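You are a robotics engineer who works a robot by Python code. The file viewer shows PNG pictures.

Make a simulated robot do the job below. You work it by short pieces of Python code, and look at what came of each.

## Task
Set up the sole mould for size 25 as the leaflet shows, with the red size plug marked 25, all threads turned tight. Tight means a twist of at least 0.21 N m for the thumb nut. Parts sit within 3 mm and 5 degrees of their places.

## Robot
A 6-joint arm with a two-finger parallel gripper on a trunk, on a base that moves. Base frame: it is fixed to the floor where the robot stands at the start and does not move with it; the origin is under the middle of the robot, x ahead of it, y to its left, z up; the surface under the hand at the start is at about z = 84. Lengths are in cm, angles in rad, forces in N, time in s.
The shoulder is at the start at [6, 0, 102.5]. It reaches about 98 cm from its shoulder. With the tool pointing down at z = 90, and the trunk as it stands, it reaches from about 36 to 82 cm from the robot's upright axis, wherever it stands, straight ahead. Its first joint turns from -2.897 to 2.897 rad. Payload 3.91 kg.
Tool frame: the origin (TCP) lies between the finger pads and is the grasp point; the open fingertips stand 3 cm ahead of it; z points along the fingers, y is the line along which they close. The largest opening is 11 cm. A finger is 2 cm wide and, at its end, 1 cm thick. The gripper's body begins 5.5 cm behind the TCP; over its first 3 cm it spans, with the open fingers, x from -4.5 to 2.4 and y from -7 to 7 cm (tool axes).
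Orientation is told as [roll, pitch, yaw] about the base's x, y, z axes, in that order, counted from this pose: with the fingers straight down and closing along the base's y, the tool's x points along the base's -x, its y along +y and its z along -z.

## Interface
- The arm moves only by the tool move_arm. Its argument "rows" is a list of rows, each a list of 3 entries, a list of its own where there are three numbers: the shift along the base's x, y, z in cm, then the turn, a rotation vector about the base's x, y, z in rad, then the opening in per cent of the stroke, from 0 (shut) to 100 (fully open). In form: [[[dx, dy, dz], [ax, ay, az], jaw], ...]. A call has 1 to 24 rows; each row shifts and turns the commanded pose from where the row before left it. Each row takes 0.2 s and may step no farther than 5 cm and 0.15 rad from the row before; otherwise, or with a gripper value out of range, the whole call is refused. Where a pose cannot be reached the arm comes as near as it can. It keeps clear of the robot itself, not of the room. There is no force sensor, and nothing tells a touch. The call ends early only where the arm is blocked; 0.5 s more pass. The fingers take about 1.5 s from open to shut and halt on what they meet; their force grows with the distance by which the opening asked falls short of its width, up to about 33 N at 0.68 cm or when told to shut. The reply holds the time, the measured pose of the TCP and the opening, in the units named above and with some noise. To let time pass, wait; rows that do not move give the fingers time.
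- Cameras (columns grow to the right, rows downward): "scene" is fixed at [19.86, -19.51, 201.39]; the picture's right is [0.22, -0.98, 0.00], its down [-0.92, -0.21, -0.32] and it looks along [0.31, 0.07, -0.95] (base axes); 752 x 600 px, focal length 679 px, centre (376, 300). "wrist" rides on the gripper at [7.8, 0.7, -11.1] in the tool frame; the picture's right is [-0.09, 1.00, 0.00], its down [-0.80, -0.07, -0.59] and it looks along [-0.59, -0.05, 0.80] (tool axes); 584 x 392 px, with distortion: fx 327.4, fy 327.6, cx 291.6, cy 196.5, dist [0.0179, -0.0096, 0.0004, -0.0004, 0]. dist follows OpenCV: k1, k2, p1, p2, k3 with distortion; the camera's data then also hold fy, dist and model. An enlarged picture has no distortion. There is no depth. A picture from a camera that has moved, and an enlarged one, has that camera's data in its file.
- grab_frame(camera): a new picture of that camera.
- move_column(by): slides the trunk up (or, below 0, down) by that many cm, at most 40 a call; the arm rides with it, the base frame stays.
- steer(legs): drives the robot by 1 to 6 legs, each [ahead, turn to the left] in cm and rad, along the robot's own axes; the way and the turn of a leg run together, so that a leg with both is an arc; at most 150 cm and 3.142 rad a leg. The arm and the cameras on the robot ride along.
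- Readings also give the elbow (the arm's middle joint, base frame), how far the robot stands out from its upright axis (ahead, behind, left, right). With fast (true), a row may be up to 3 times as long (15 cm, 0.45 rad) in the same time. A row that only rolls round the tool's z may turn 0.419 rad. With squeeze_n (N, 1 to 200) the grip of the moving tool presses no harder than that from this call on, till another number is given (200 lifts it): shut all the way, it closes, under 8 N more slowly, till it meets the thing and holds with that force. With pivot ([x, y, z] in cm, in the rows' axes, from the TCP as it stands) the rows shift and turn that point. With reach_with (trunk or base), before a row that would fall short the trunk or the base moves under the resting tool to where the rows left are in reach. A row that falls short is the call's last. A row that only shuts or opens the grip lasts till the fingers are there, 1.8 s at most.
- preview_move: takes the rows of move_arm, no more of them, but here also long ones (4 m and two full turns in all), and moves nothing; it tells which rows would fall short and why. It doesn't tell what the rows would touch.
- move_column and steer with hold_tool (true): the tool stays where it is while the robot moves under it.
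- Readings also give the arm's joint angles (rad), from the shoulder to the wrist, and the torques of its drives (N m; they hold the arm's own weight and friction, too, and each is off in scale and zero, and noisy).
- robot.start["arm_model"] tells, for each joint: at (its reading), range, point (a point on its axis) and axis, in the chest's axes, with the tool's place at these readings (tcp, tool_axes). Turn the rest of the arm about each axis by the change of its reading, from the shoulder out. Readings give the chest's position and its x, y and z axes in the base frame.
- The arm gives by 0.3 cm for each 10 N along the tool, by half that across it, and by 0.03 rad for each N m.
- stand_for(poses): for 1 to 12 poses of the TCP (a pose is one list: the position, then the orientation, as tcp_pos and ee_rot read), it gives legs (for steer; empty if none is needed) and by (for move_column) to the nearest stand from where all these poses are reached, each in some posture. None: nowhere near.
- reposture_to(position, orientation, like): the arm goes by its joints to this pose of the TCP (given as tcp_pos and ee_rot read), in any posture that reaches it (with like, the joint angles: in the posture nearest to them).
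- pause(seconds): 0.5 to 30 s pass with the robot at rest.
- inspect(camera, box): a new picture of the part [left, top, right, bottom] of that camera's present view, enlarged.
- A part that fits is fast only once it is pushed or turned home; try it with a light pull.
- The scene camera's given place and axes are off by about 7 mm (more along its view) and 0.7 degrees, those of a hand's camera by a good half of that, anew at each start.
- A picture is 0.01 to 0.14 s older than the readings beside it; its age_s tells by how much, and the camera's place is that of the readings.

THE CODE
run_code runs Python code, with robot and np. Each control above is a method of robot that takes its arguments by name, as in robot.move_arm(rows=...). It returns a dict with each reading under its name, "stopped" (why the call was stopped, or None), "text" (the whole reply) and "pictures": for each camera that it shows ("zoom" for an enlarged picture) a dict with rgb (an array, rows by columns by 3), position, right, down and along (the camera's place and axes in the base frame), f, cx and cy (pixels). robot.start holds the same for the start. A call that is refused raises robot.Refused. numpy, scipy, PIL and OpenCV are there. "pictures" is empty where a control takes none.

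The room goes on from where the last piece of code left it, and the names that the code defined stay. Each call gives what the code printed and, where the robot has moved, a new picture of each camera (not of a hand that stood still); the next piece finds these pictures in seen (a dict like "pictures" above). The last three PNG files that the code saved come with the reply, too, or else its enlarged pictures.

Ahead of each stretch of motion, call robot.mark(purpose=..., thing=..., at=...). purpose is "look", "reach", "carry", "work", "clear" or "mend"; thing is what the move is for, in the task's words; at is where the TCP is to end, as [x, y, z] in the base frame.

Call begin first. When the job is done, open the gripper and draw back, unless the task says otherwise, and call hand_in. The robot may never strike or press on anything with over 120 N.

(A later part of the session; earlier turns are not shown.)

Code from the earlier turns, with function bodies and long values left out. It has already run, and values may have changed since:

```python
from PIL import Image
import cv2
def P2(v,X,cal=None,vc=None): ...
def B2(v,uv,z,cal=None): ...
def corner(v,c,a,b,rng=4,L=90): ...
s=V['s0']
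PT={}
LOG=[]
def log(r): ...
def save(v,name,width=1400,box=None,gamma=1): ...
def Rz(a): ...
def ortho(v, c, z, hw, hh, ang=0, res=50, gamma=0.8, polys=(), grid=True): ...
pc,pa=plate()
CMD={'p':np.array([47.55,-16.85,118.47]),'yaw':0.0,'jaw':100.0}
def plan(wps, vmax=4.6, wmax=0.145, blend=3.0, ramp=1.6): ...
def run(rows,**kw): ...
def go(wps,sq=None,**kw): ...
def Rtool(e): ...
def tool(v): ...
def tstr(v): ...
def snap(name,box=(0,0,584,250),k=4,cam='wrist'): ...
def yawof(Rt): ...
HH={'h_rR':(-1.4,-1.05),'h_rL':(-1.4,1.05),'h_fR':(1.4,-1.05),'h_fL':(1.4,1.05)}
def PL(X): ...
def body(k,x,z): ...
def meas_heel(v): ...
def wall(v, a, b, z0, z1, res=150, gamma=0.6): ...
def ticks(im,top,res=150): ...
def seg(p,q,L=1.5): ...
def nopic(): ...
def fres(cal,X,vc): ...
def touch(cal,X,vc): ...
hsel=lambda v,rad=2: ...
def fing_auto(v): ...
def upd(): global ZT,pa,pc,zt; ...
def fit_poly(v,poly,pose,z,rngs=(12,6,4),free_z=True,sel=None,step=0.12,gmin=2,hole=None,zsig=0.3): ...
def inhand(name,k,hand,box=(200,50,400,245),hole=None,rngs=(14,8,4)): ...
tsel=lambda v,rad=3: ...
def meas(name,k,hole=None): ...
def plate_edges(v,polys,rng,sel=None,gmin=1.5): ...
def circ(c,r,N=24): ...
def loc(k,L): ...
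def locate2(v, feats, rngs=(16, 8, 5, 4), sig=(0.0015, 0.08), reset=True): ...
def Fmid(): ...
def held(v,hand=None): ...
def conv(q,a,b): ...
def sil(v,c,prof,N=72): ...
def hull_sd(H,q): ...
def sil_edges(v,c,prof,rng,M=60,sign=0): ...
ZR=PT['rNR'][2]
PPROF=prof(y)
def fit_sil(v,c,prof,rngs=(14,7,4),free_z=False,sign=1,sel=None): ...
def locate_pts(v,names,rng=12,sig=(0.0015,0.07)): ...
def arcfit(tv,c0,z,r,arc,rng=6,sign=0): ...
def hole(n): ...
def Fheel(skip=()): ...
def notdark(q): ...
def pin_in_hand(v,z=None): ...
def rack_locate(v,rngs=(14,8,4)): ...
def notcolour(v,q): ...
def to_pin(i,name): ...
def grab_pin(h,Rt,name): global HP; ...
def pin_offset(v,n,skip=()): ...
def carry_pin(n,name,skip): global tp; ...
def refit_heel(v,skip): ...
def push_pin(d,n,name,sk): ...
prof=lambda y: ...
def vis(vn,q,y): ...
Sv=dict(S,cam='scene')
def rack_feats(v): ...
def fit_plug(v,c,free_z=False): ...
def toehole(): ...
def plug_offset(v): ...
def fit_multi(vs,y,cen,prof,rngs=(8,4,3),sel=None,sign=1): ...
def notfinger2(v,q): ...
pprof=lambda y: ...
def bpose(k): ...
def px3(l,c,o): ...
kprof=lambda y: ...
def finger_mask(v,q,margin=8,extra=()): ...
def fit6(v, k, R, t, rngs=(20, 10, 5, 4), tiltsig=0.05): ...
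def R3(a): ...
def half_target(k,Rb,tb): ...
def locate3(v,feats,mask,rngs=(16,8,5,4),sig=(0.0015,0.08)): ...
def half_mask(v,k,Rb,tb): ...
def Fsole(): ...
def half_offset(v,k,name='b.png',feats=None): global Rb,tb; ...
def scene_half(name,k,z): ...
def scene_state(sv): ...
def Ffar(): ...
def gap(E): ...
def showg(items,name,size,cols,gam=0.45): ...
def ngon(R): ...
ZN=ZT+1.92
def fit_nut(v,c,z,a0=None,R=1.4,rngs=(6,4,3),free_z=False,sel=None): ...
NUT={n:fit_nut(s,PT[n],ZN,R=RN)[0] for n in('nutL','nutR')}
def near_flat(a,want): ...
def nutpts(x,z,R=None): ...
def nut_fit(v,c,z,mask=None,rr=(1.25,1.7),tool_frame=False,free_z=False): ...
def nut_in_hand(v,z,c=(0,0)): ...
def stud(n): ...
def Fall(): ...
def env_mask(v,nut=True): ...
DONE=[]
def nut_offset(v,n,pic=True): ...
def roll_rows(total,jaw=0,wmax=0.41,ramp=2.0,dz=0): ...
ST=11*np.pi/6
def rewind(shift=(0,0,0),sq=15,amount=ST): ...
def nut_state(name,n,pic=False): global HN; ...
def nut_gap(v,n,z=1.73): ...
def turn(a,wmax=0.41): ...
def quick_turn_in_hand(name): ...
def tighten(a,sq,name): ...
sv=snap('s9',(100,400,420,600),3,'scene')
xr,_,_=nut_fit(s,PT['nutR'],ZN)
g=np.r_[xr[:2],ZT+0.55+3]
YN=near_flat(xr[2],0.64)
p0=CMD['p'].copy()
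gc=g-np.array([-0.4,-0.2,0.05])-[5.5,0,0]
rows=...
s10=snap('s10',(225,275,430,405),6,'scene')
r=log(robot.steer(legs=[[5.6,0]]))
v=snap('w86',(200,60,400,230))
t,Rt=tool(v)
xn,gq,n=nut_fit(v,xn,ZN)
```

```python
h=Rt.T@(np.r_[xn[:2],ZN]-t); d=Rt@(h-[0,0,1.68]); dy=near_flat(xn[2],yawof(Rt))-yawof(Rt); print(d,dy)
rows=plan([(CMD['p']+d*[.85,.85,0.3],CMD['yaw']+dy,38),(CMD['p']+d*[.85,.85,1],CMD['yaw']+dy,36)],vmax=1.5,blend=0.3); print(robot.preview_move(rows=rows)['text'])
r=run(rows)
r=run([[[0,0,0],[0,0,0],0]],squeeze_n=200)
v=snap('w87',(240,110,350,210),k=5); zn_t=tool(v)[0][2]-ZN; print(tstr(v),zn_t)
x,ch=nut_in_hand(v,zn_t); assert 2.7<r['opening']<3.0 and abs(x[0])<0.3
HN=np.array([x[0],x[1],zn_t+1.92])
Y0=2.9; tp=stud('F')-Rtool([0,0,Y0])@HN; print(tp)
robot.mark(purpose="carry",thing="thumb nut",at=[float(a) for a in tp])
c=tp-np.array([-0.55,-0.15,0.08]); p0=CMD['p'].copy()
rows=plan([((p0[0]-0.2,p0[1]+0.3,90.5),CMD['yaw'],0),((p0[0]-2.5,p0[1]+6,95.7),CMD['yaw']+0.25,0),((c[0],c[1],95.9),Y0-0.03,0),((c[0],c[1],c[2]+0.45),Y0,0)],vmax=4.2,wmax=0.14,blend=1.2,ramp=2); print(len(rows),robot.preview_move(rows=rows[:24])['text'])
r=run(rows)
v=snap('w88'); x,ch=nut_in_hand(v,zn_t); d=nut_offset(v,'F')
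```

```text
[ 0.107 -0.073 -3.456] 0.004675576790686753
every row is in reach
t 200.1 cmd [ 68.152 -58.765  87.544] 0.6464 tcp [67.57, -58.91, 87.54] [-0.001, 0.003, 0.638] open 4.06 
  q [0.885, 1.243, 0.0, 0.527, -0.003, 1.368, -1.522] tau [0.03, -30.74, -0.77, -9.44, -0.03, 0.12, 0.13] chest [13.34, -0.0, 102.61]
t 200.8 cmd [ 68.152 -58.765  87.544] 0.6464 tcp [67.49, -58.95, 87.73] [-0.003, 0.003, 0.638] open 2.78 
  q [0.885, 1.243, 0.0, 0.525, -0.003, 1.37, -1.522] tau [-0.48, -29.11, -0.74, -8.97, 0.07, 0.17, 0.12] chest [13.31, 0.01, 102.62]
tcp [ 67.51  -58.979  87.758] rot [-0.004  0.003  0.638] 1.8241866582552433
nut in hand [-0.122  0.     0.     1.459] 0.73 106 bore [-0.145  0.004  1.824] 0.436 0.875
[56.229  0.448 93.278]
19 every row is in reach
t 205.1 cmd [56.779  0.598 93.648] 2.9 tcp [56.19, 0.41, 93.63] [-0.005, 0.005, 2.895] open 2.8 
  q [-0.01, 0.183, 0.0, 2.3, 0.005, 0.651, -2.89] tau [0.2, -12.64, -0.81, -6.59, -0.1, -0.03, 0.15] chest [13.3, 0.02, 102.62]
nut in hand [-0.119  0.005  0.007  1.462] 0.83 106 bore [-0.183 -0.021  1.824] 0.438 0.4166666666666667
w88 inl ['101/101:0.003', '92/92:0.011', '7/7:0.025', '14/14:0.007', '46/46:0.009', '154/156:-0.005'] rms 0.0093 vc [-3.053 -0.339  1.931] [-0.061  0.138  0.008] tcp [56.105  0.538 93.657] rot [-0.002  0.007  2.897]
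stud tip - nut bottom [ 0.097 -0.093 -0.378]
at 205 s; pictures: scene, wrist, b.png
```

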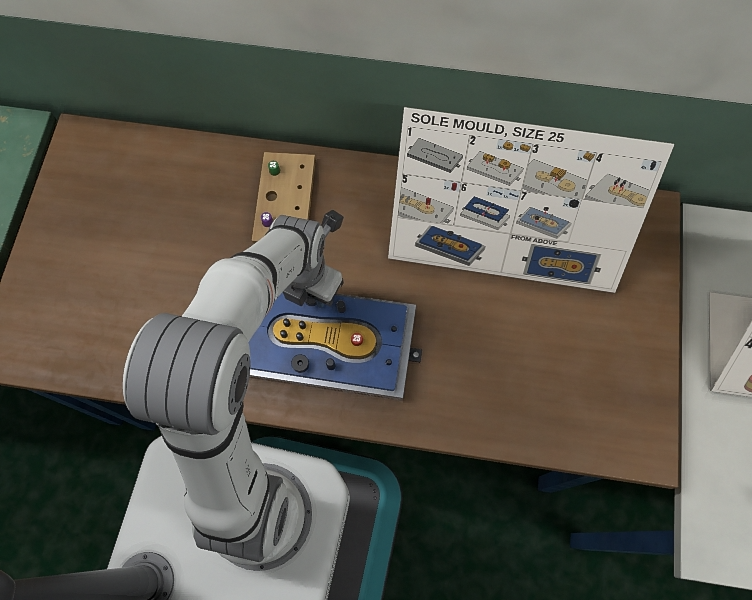

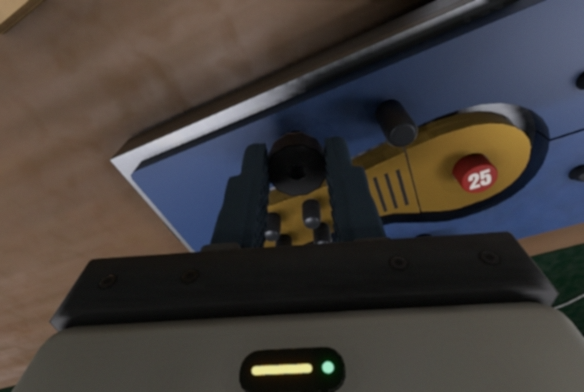

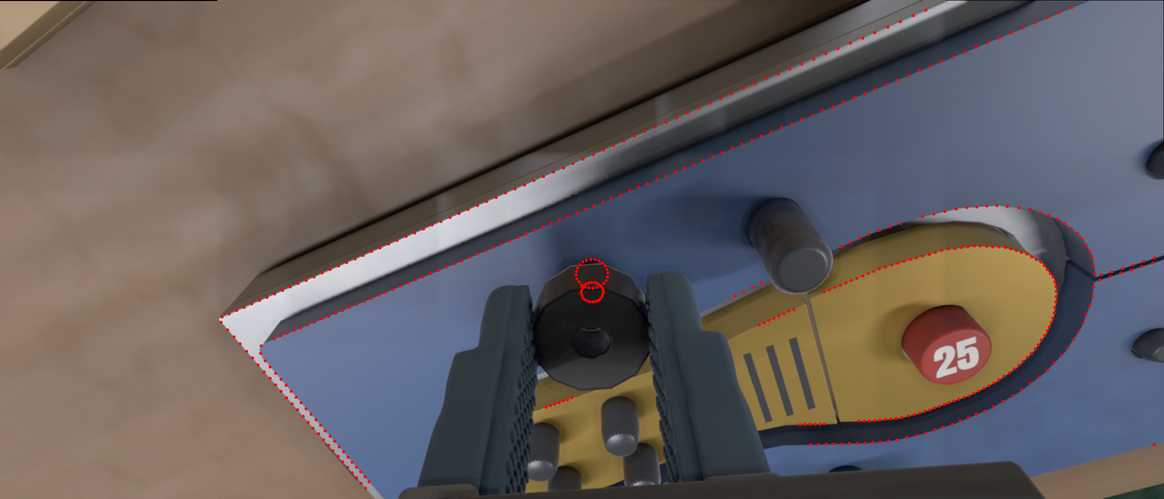

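```python
r=go([(CMD['p']+[d[0]*0.75,d[1]*0.75,d[2]+0.1],Y0,0)],vmax=0.5)
v=snap('w89'); d=nut_offset(v,'F',pic=False)
if np.hypot(*d[:2])<0.11:
    r=go([(CMD['p']+[d[0]*0.8,d[1]*0.8,-0.1],Y0,0),(CMD['p']+[d[0]*0.8,d[1]*0.8,d[2]-0.56-0.2],Y0,0)],vmax=0.3,blend=0.05)
    v=snap('w90'); d=nut_offset(v,'F',pic=False); nut_gap(v,'F')
x,ch=nut_in_hand(v,zn_t)
```

```text
t 205.8 cmd [56.852  0.529 93.371] 2.9 tcp [56.29, 0.35, 93.39] [-0.005, 0.005, 2.895] open 2.8 
  q [-0.009, 0.19, 0.0, 2.299, 0.005, 0.646, -2.89] tau [0.15, -12.54, -0.83, -6.88, -0.03, 0.0, 0.14] chest [13.33, 0.01, 102.61]
w89 inl ['102/102:0.002', '92/92:0.012', '12/12:0.022', '12/12:0.007', '44/44:0.009', '154/155:-0.005'] rms 0.0096 vc [-3.94  -0.263  0.761] [-0.     0.125  0.018] tcp [56.245  0.451 93.463] rot [-0.002  0.006  2.896]
stud tip - nut bottom [-0.041 -0.004 -0.183]
t 206.9 cmd [56.819  0.525 92.427] 2.9 tcp [56.18, 0.35, 92.43] [-0.003, 0.005, 2.895] open 2.74 
  q [-0.01, 0.209, 0.0, 2.306, 0.002, 0.62, -2.885] tau [0.17, -10.77, -0.82, -5.69, 0.02, -0.26, 0.12] chest [13.29, 0.01, 102.62]
w90 inl ['99/99:0.000', '91/91:0.012', '22/22:0.021', '13/13:0.006', '31/31:0.011', '151/152:-0.006'] rms 0.01 vc [-3.799 -0.256  1.324] [0.036 0.106 0.087] tcp [56.191  0.502 92.615] rot [-0.     0.007  2.895]
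stud tip - nut bottom [ 0.013 -0.049  0.664]
w90 tcp z 92.615 axis [-0.084  0.044] fit [-0.084  0.007  0.043  1.461] top z 1.799 gap 0.482
nut in hand [-0.1    0.006  0.041  1.463] 0.9 106 bore [-0.15  -0.006  1.824] 0.461 0.4583333333333333
at 207 s; pictures: scene, wrist, b.png
```

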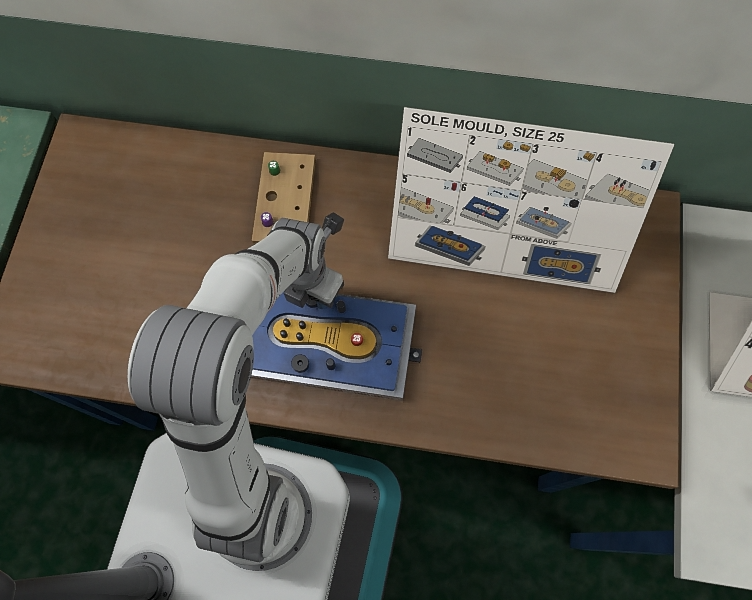

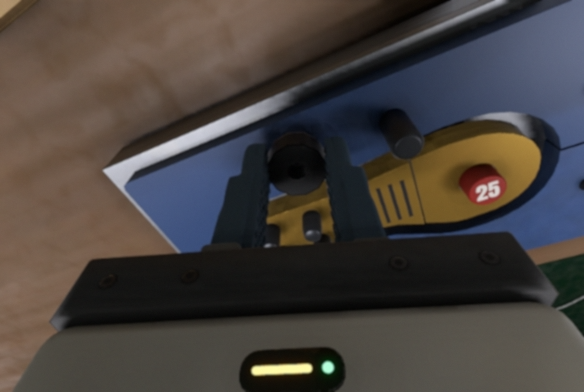

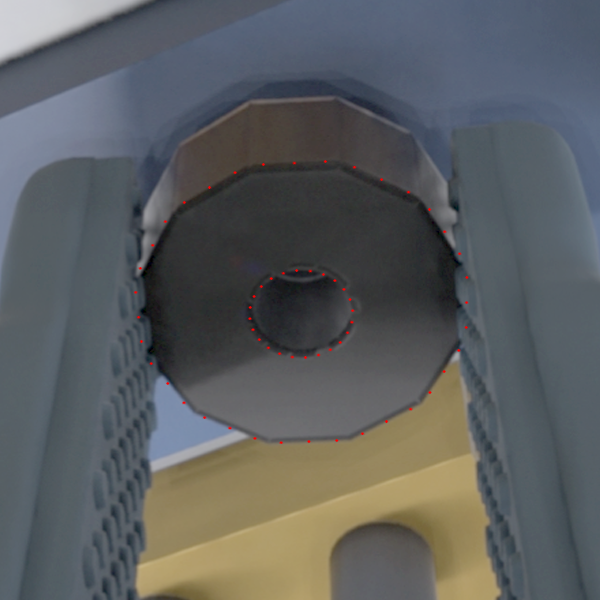

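```python
robot.mark(purpose="work",thing="thumb nut",at=[56.12,0.48,92.1])
pv=Rtool([0,0,CMD['yaw']])@[-0.09,0,0]; pv[2]=0
try:
    r=run(roll_rows(-ST),squeeze_n=20,pivot=[float(a) for a in pv]); CMD['p'][:2]+=pv[:2]-Rz(-ST)@pv[:2]
except robot.Refused as e:
    print('refused',e); r=None
if r: v,gp=nut_state('w91','F',True)
```

```text
t 210.5 cmd [56.819  0.525 92.427] -2.8596 tcp [56.18, 0.55, 92.4] [-0.004, 0.004, -2.865] open 2.76 
  q [-0.01, 0.213, 0.0, 2.306, 0.009, 0.621, 2.869] tau [0.39, -12.48, -0.85, -6.54, 0.12, -0.07, 0.18] chest [13.31, 0.01, 102.61]
w91 inl ['144/147:0.003', '29/29:0.018', '22/22:0.013', '9/9:-0.012', '30/30:0.003', '187/191:-0.006'] rms 0.0133 vc [-2.746 -2.249  1.762] [-0.031  0.048 -0.007] tcp [56.19   0.535 92.504] rot [-0.001  0.006 -2.864]
  axis in hand [-0.103  0.036] top z 1.830 half-width 1.460 turn in hand 0.042 gap over half 0.340
at 211 s; pictures: scene, wrist, b.png
```

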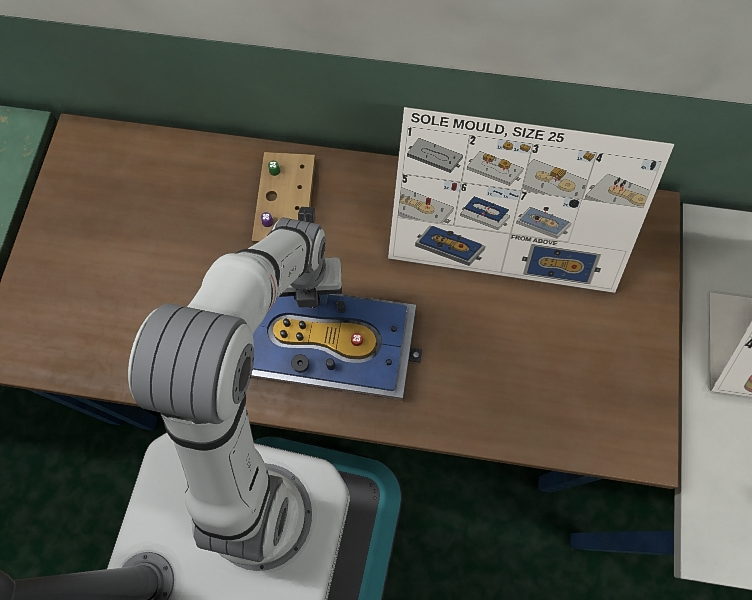

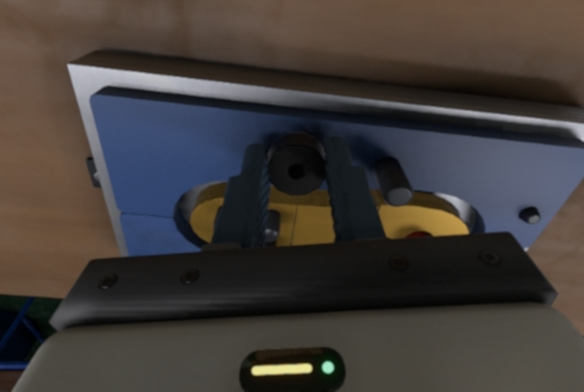

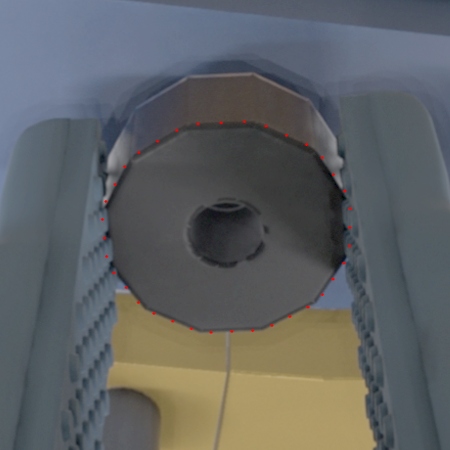

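```python
print(stud('F'),CMD['p'])
for i,sh in enumerate([(-0.09,-0.06,-0.15),(0,0,-0.12),(0,0,-0.12)]):
    r=rewind(sh,sq=20,amount=ST-(0.04 if i==0 else 0)); r=turn(ST-(0.04 if i==0 else 0)); v,gp=nut_state(f'w92{i}','F',True)
    if abs(r['joint torques'][6]-0.105)>0.15 or gp<0.03: break
```

```text
[56.11   0.477 89.534] [56.818  0.572 92.427]
t 215.7 cmd [56.728  0.512 92.277] 2.86 tcp [56.35, 0.46, 92.23] [-0.001, 0.005, 2.851] open 2.79 
  q [-0.012, 0.215, 0.0, 2.307, -0.002, 0.616, -2.84] tau [-0.18, -12.11, -0.81, -6.48, -0.09, 0.12, 0.12] chest [13.31, 0.01, 102.62]
t 219.3 cmd [56.728  0.512 92.277] -2.8596 tcp [56.05, 0.46, 92.34] [-0.005, 0.003, -2.871] open 2.71 
  q [-0.007, 0.215, 0.0, 2.311, 0.01, 0.613, 2.869] tau [1.15, -13.98, -0.81, -7.24, -0.45, -0.17, 0.13] chest [13.32, 0.05, 102.61]
   T7-0.105 = 0.025 yaw lag -0.0114
w920 inl ['132/144:0.003', '28/28:0.018', '24/24:0.014', '9/9:-0.016', '30/30:0.005', '183/187:-0.005'] rms 0.0124 vc [-2.562 -2.193  1.828] [-0.068  0.007  0.011] tcp [56.042  0.486 92.241] rot [-0.003  0.005 -2.869]
  axis in hand [0.055 0.031] top z 1.681 half-width 1.461 turn in hand -0.117 gap over half 0.226
t 224.5 cmd [56.728  0.512 92.157] 2.9 tcp [56.17, 0.4, 92.22] [0.0, 0.004, 2.89] open 2.94 
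  q [-0.01, 0.218, 0.0, 2.307, 0.0, 0.613, -2.88] tau [2.08, -12.83, -0.83, -5.43, -0.53, 0.35, 0.13] chest [13.33, 0.04, 102.62]
t 228.1 cmd [56.728  0.512 92.157] -2.8596 tcp [56.23, 0.3, 92.08] [-0.005, 0.003, -2.87] open 2.88 
  q [-0.009, 0.22, 0.0, 2.309, 0.01, 0.609, 2.871] tau [1.7, -13.76, -0.78, -6.28, -0.6, 0.24, 0.1] chest [13.35, 0.05, 102.61]
   T7-0.105 = -0.005 yaw lag -0.0104
w921 inl ['131/142:0.002', '28/28:0.016', '21/21:0.016', '9/9:-0.014', '28/28:0.004', '181/186:-0.006'] rms 0.0114 vc [-2.999 -2.368  2.505] [-0.071  0.199 -0.005] tcp [56.174  0.529 92.114] rot [-0.002  0.005 -2.868]
  axis in hand [-0.084  0.036] top z 1.667 half-width 1.460 turn in hand -0.110 gap over half 0.112
t 233.3 cmd [56.728  0.512 92.037] 2.9 tcp [56.19, 0.27, 92.09] [0.001, 0.002, 2.897] open 2.87 
  q [-0.012, 0.22, 0.0, 2.309, -0.002, 0.611, -2.883] tau [1.05, -12.66, -0.82, -6.73, -0.52, -0.08, 0.14] chest [13.31, 0.04, 102.61]
t 236.9 cmd [56.728  0.512 92.037] -2.8596 tcp [56.07, 0.44, 92.05] [-0.002, 0.006, -2.869] open 2.87 
  q [-0.01, 0.222, 0.0, 2.313, 0.005, 0.604, 2.875] tau [1.48, -13.4, -0.76, -7.46, -0.31, -0.11, 0.14] chest [13.32, 0.04, 102.61]
   T7-0.105 = 0.035 yaw lag -0.0094
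w922 inl ['130/140:0.002', '26/26:0.016', '21/21:0.015', '9/9:-0.014', '27/27:0.004', '180/185:-0.005'] rms 0.0115 vc [-3.598 -1.523  2.372] [-0.053  0.112  0.03 ] tcp [56.131  0.526 92.004] rot [ 0.001  0.006 -2.867]
  axis in hand [-0.043  0.039] top z 1.676 half-width 1.462 turn in hand -0.105 gap over half -0.007
at 237 s; pictures: scene, wrist, b.png
```

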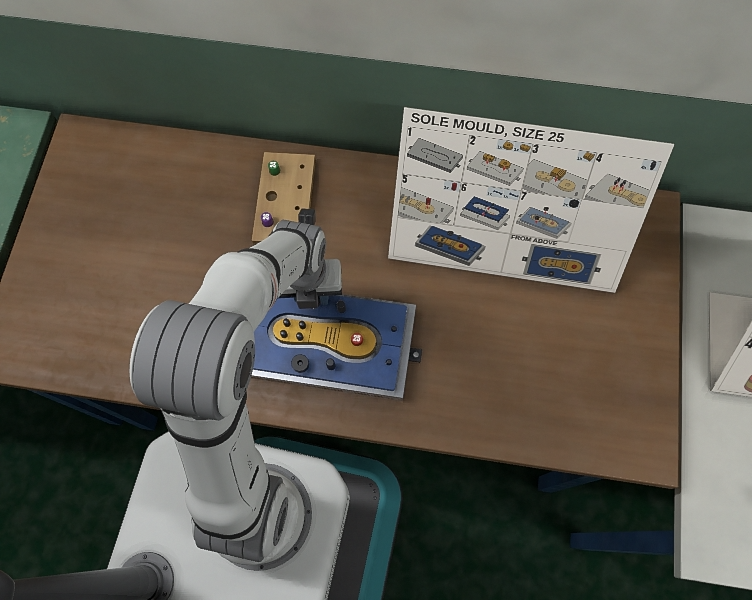

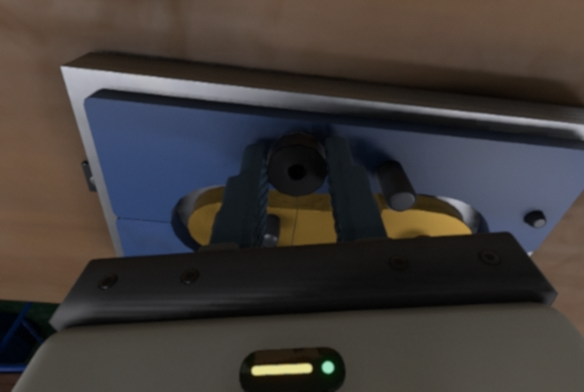

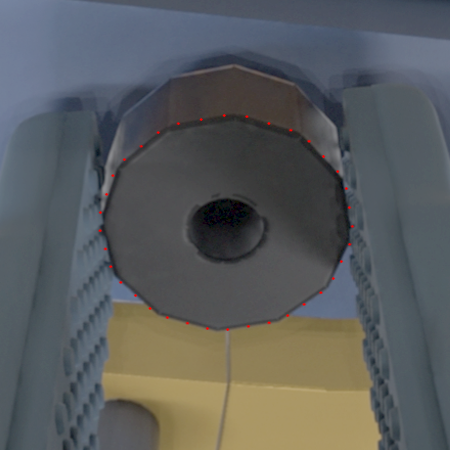

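```python
r=rewind((0,0.07,-0.03),sq=20,amount=7*np.pi/6+0.105)
a0=quick_turn_in_hand('w93')
for i,a in enumerate((1.85,0.25,0.25,0.25,0.25,0.25)):
    r=turn(a); an=quick_turn_in_hand(f'w94{i}')
    if abs(r['joint torques'][6]-0.105)>0.12 or abs(an-a0)>0.03: break
```

```text
t 241.5 cmd [56.728  0.582 92.007] 0.9106 tcp [56.06, 0.49, 92.08] [-0.002, 0.003, 0.902] open 2.89 
  q [-0.016, 0.222, 0.0, 2.309, -0.007, 0.611, -0.88] tau [-0.38, -13.02, -0.8, -6.58, 0.04, 0.02, 0.08] chest [13.32, -0.0, 102.62]
   nut in hand [0.089 0.005] turn 0.003
t 243.0 cmd [56.728  0.582 92.007] -0.9394 tcp [56.16, 0.43, 92.07] [-0.001, 0.003, -0.951] open 2.89 
  q [-0.01, 0.225, 0.0, 2.307, 0.003, 0.614, 0.956] tau [-0.08, -14.24, -0.81, -8.05, 0.3, -0.67, 0.09] chest [13.31, -0.0, 102.61]
   T7-0.105 = -0.015 yaw lag -0.0116
   nut in hand [0.097 0.01 ] turn -0.0
t 243.7 cmd [56.728  0.582 92.007] -1.1894 tcp [56.14, 0.42, 92.06] [-0.002, 0.006, -1.196] open 2.89 
  q [-0.009, 0.225, 0.0, 2.307, 0.003, 0.613, 1.203] tau [-0.23, -13.67, -0.81, -8.15, 0.19, -0.47, 0.11] chest [13.3, -0.0, 102.61]
   T7-0.105 = 0.005 yaw lag -0.0066
   nut in hand [0.098 0.007] turn 0.002
t 244.4 cmd [56.728  0.582 92.007] -1.4394 tcp [56.13, 0.42, 92.06] [-0.002, 0.003, -1.447] open 2.89 
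  q [-0.009, 0.225, 0.0, 2.307, 0.005, 0.611, 1.45] tau [-0.17, -13.28, -0.81, -7.45, 0.25, -0.51, 0.21] chest [13.29, -0.0, 102.62]
   T7-0.105 = 0.105 yaw lag -0.0076
   nut in hand [ 0.08  -0.058] turn 0.004
t 245.1 cmd [56.728  0.582 92.007] -1.6894 tcp [56.15, 0.48, 91.88] [-0.005, 0.002, -1.698] open 2.88 
  q [-0.012, 0.225, 0.0, 2.306, 0.003, 0.616, 1.707] tau [-0.62, -13.42, -0.78, -8.41, 0.19, -0.37, 0.1] chest [13.3, -0.0, 102.61]
   T7-0.105 = -0.005 yaw lag -0.0086
   nut in hand [-0.008 -0.048] turn -0.196
at 245 s; pictures: scene, wrist, b.png
```

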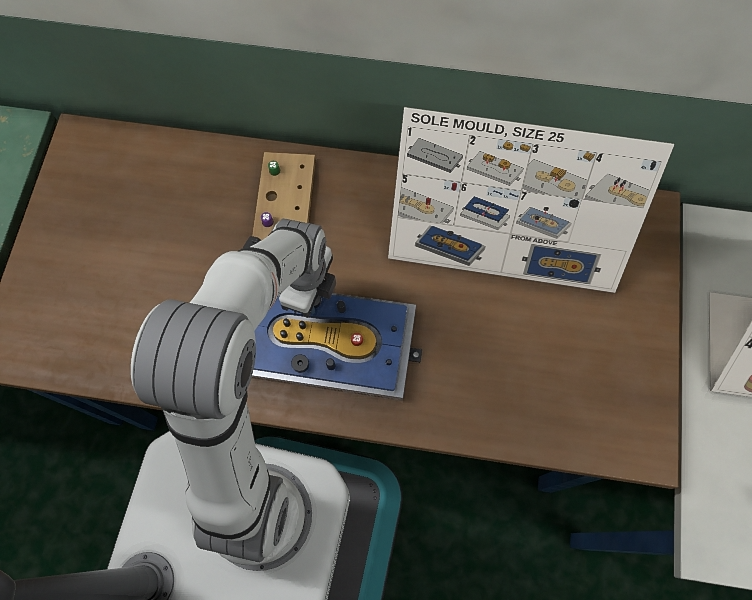

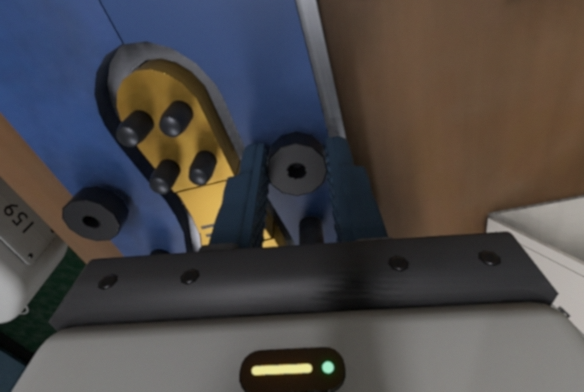

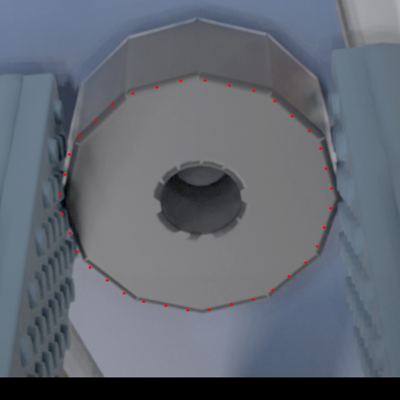

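```python
r=run([[[0,0,0],[0,0,0],0]],squeeze_n=200)
for i,a in enumerate((0.12,0.09,0.08,0.08)):
    r,an=tighten(a,200,f'w95{i}')
    if r['joint torques'][6]-0.105>0.36: break
```

```text
t 245.6 cmd [56.728  0.582 92.007] -1.6894 tcp [56.15, 0.49, 91.89] [-0.008, 0.002, -1.702] open 2.82 
  q [-0.012, 0.225, 0.0, 2.306, 0.003, 0.616, 1.71] tau [-0.07, -14.24, -0.82, -8.22, 0.13, -0.9, 0.28] chest [13.3, -0.0, 102.61]
t 246.3 cmd [56.728  0.582 92.007] -1.8094 tcp [56.16, 0.51, 91.9] [-0.009, 0.002, -1.815] open 2.76 
  q [-0.012, 0.227, 0.0, 2.304, 0.007, 0.62, 1.822] tau [-0.21, -13.72, -0.73, -8.7, 0.07, -0.54, 0.12] chest [13.3, 0.01, 102.61]
   T7-0.105 = 0.015 yaw lag -0.0056
   nut in hand [-0.044 -0.039] turn 0.217
t 247.0 cmd [56.728  0.582 92.007] -1.8994 tcp [56.16, 0.5, 91.9] [-0.004, 0.005, -1.899] open 2.7 
  q [-0.009, 0.223, 0.0, 2.309, 0.012, 0.611, 1.897] tau [1.2, -12.32, -0.79, -6.93, -0.03, -0.14, 0.26] chest [13.3, 0.03, 102.62]
   T7-0.105 = 0.155 yaw lag 0.0004
   nut in hand [-0.04  -0.031] turn 0.156
t 247.6 cmd [56.728  0.582 92.007] -1.9794 tcp [56.15, 0.49, 91.9] [-0.002, 0.005, -1.973] open 2.71 
  q [-0.009, 0.222, 0.0, 2.309, 0.012, 0.611, 1.97] tau [0.41, -13.73, -0.73, -7.12, 0.32, -0.14, 0.38] chest [13.32, 0.01, 102.61]
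   T7-0.105 = 0.275 yaw lag 0.0064
   nut in hand [-0.038 -0.004] turn 0.146
t 248.4 cmd [56.728  0.582 92.007] -2.0594 tcp [56.16, 0.5, 91.9] [-0.003, 0.006, -2.053] open 2.71 
  q [-0.009, 0.222, 0.0, 2.309, 0.014, 0.611, 2.053] tau [0.28, -13.72, -0.76, -7.29, 0.38, -0.07, 0.55] chest [13.32, 0.01, 102.61]
   T7-0.105 = 0.445 yaw lag 0.0064
   nut in hand [-0.051  0.001] turn 0.128
at 248 s; pictures: scene, wrist, b.png
```

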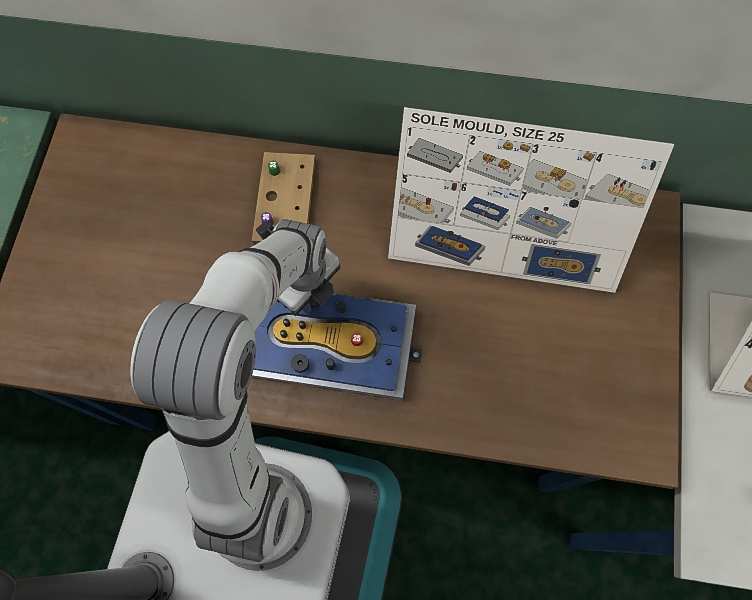

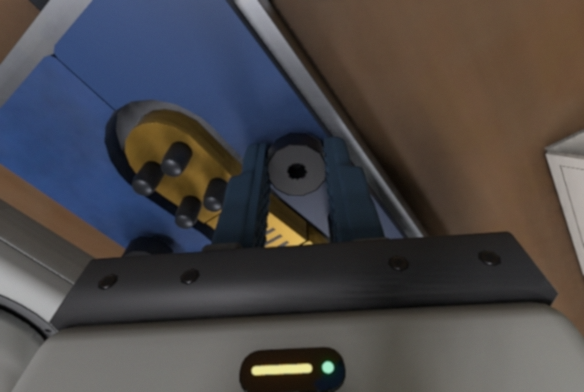

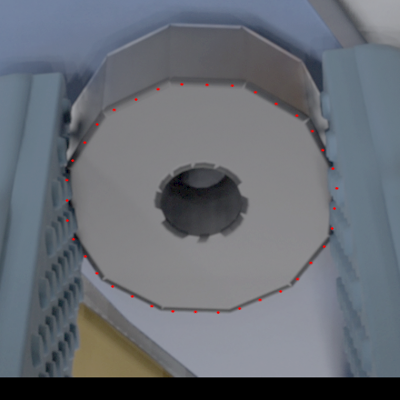

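```python
DONE.append('F')
robot.mark(purpose="clear",thing="thumb nut",at=[51.0,24.0,106.0])
r=run([[[0,0,0],[0,0,0],36]])
p0=CMD['p'].copy()
r=go([((p0[0],p0[1],98.0),CMD['yaw'],36),((51.5,24.0,106.0),CMD['yaw']+0.5,100)],blend=2)
sf=snap('sf',(225,275,430,405),6,'scene'); scene_state(sf)
for n in 'NF': x,gq,m=nut_fit(sf,stud(n),pc[2]+1.4+1.9); print('nut',n,PL(x[:2])[0],PL(stud(n))[0],gq)
for n in HH:
    c,gq,m=fit_sil(sf,hole(n),PPROF,rngs=(5,3),sign=1); print('pin',n,(c-hole(n))[:2],gq)
c,gq,m=fit_sil(sf,toehole(),[(0.98,0),(0.98,1.12),(0.9,1.2)],rngs=(5,3),sign=0); print('plug',(c-toehole())[:2],gq)
save(sf,'a.png',1100)
sr=snap('sr',(235,140,365,255),6,'scene')
for n in('rNL','rNR','rFR','rFL'): OBS_=corner(sr,P2(sr,PT[n])[0],*[P2(sr,PT[m])[0] for m in {'rNL':('rNR','rFL'),'rNR':('rNL','rFR'),'rFR':('rFL','rNR'),'rFL':('rFR','rNL')}[n]],rng=3); print(n,(B2(sr,OBS_[0],ZR)[0]-PT[n])[:2])
im=ortho(sf,pc,pc[2]+1.5,17,9.5,pa,26,grid=False); p=robot.inspect(camera='scene',box=[515,235,615,290])['pictures']['zoom']['rgb'][130:480,30:680]
Image.fromarray(np.vstack([im,cv2.resize(p,(im.shape[1],int(350*im.shape[1]/650)))])).save('b.png')
```

```text
t 249.1 cmd [56.728  0.582 92.007] -2.0594 tcp [56.26, 0.48, 92.12] [-0.002, 0.009, -2.065] open 3.98 
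  q [-0.009, 0.22, 0.0, 2.309, 0.014, 0.613, 2.063] tau [-0.06, -12.89, -0.77, -6.54, -0.01, 0.12, 0.14] chest [13.32, 0.01, 102.62]
t 251.2 cmd [ 51.5  24.  106. ] -1.5594 tcp [51.02, 23.83, 106.09] [-0.002, 0.005, -1.571] open 11.0 
  q [-0.644, 0.052, 0.0, 2.056, 0.007, 1.031, 2.211] tau [-0.01, -10.66, -0.76, -8.66, 0.07, 0.08, 0.09] chest [13.31, 0.01, 102.61]
toe [-0.01   0.079] -0.0065 0.96
mid [-0.024  0.001] -0.0057 0.93
heel [-0.064  0.01 ] -0.0127 0.95
bL [-0.045  0.026] -0.0047 0.98
bR [-0.032  0.016] -0.0 0.87
nut N [-3.034 -5.77 ] [-3.   -5.79] 0.71
nut F [-3.026  5.814] [-2.99  5.8 ] 0.64
pin h_rR [0.022 0.031] 1.0
pin h_rL [-0.002 -0.049] 1.0
pin h_fR [0.02  0.035] 0.98
pin h_fL [ 0.033 -0.005] 1.0
plug [-0.04   0.002] 0.56
a.png scale 0.8943089430894309
rNL [-0.011 -0.034]
rNR [-0.039 -0.036]
rFR [-0.033 -0.075]
rFL [-0.014 -0.073]
at 251 s; pictures: scene, wrist, a.png, b.png
```

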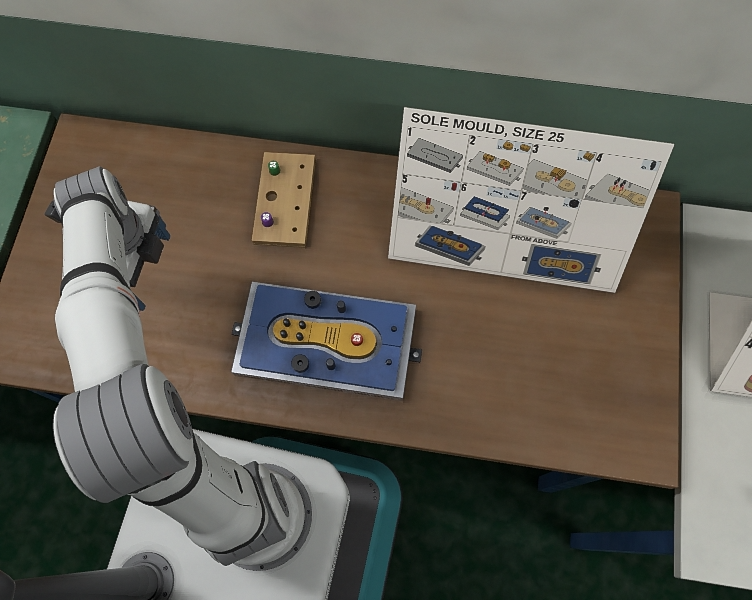

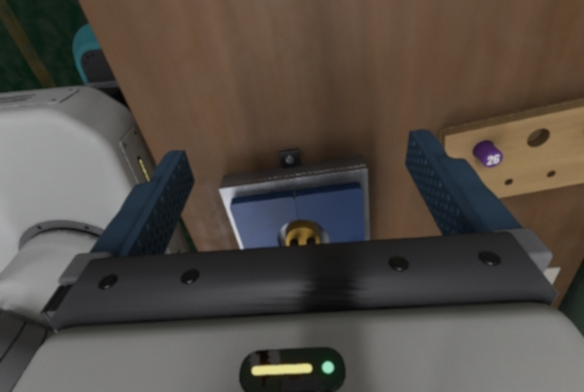

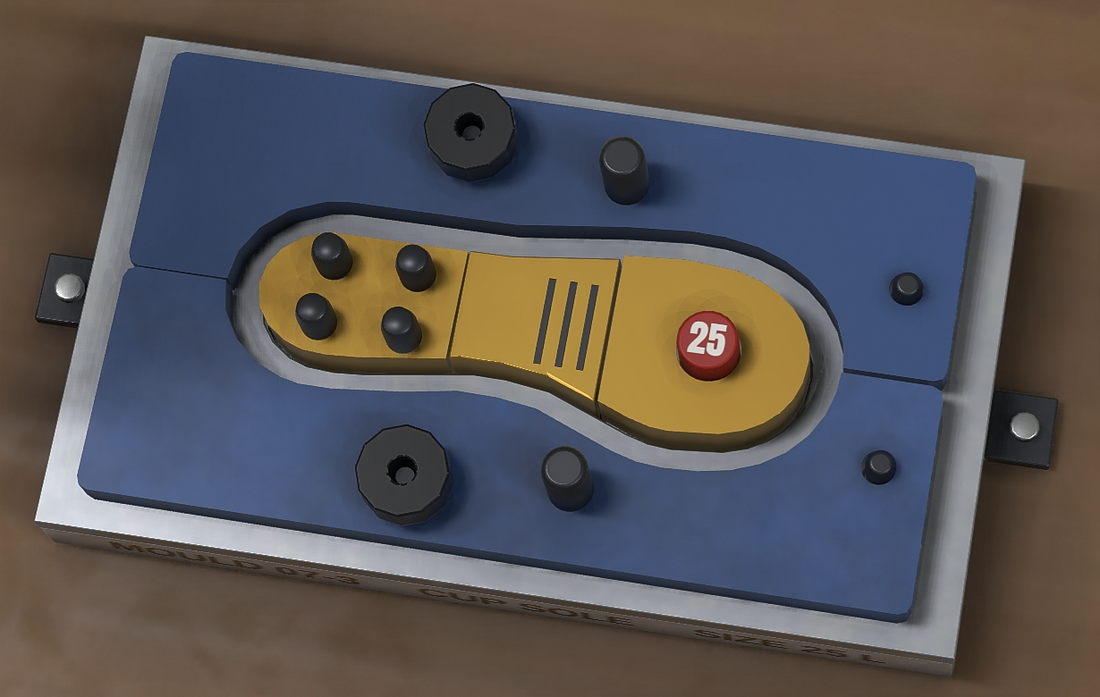

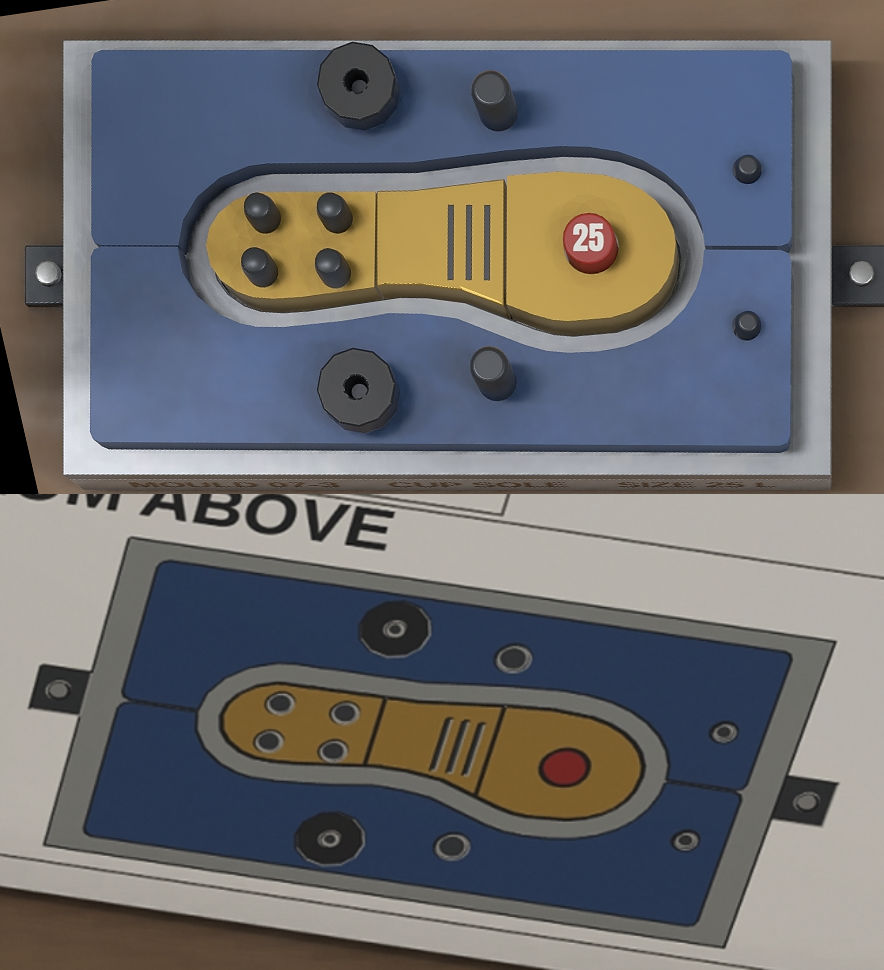

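Request:
hand_in()

```text
Handed in.
```

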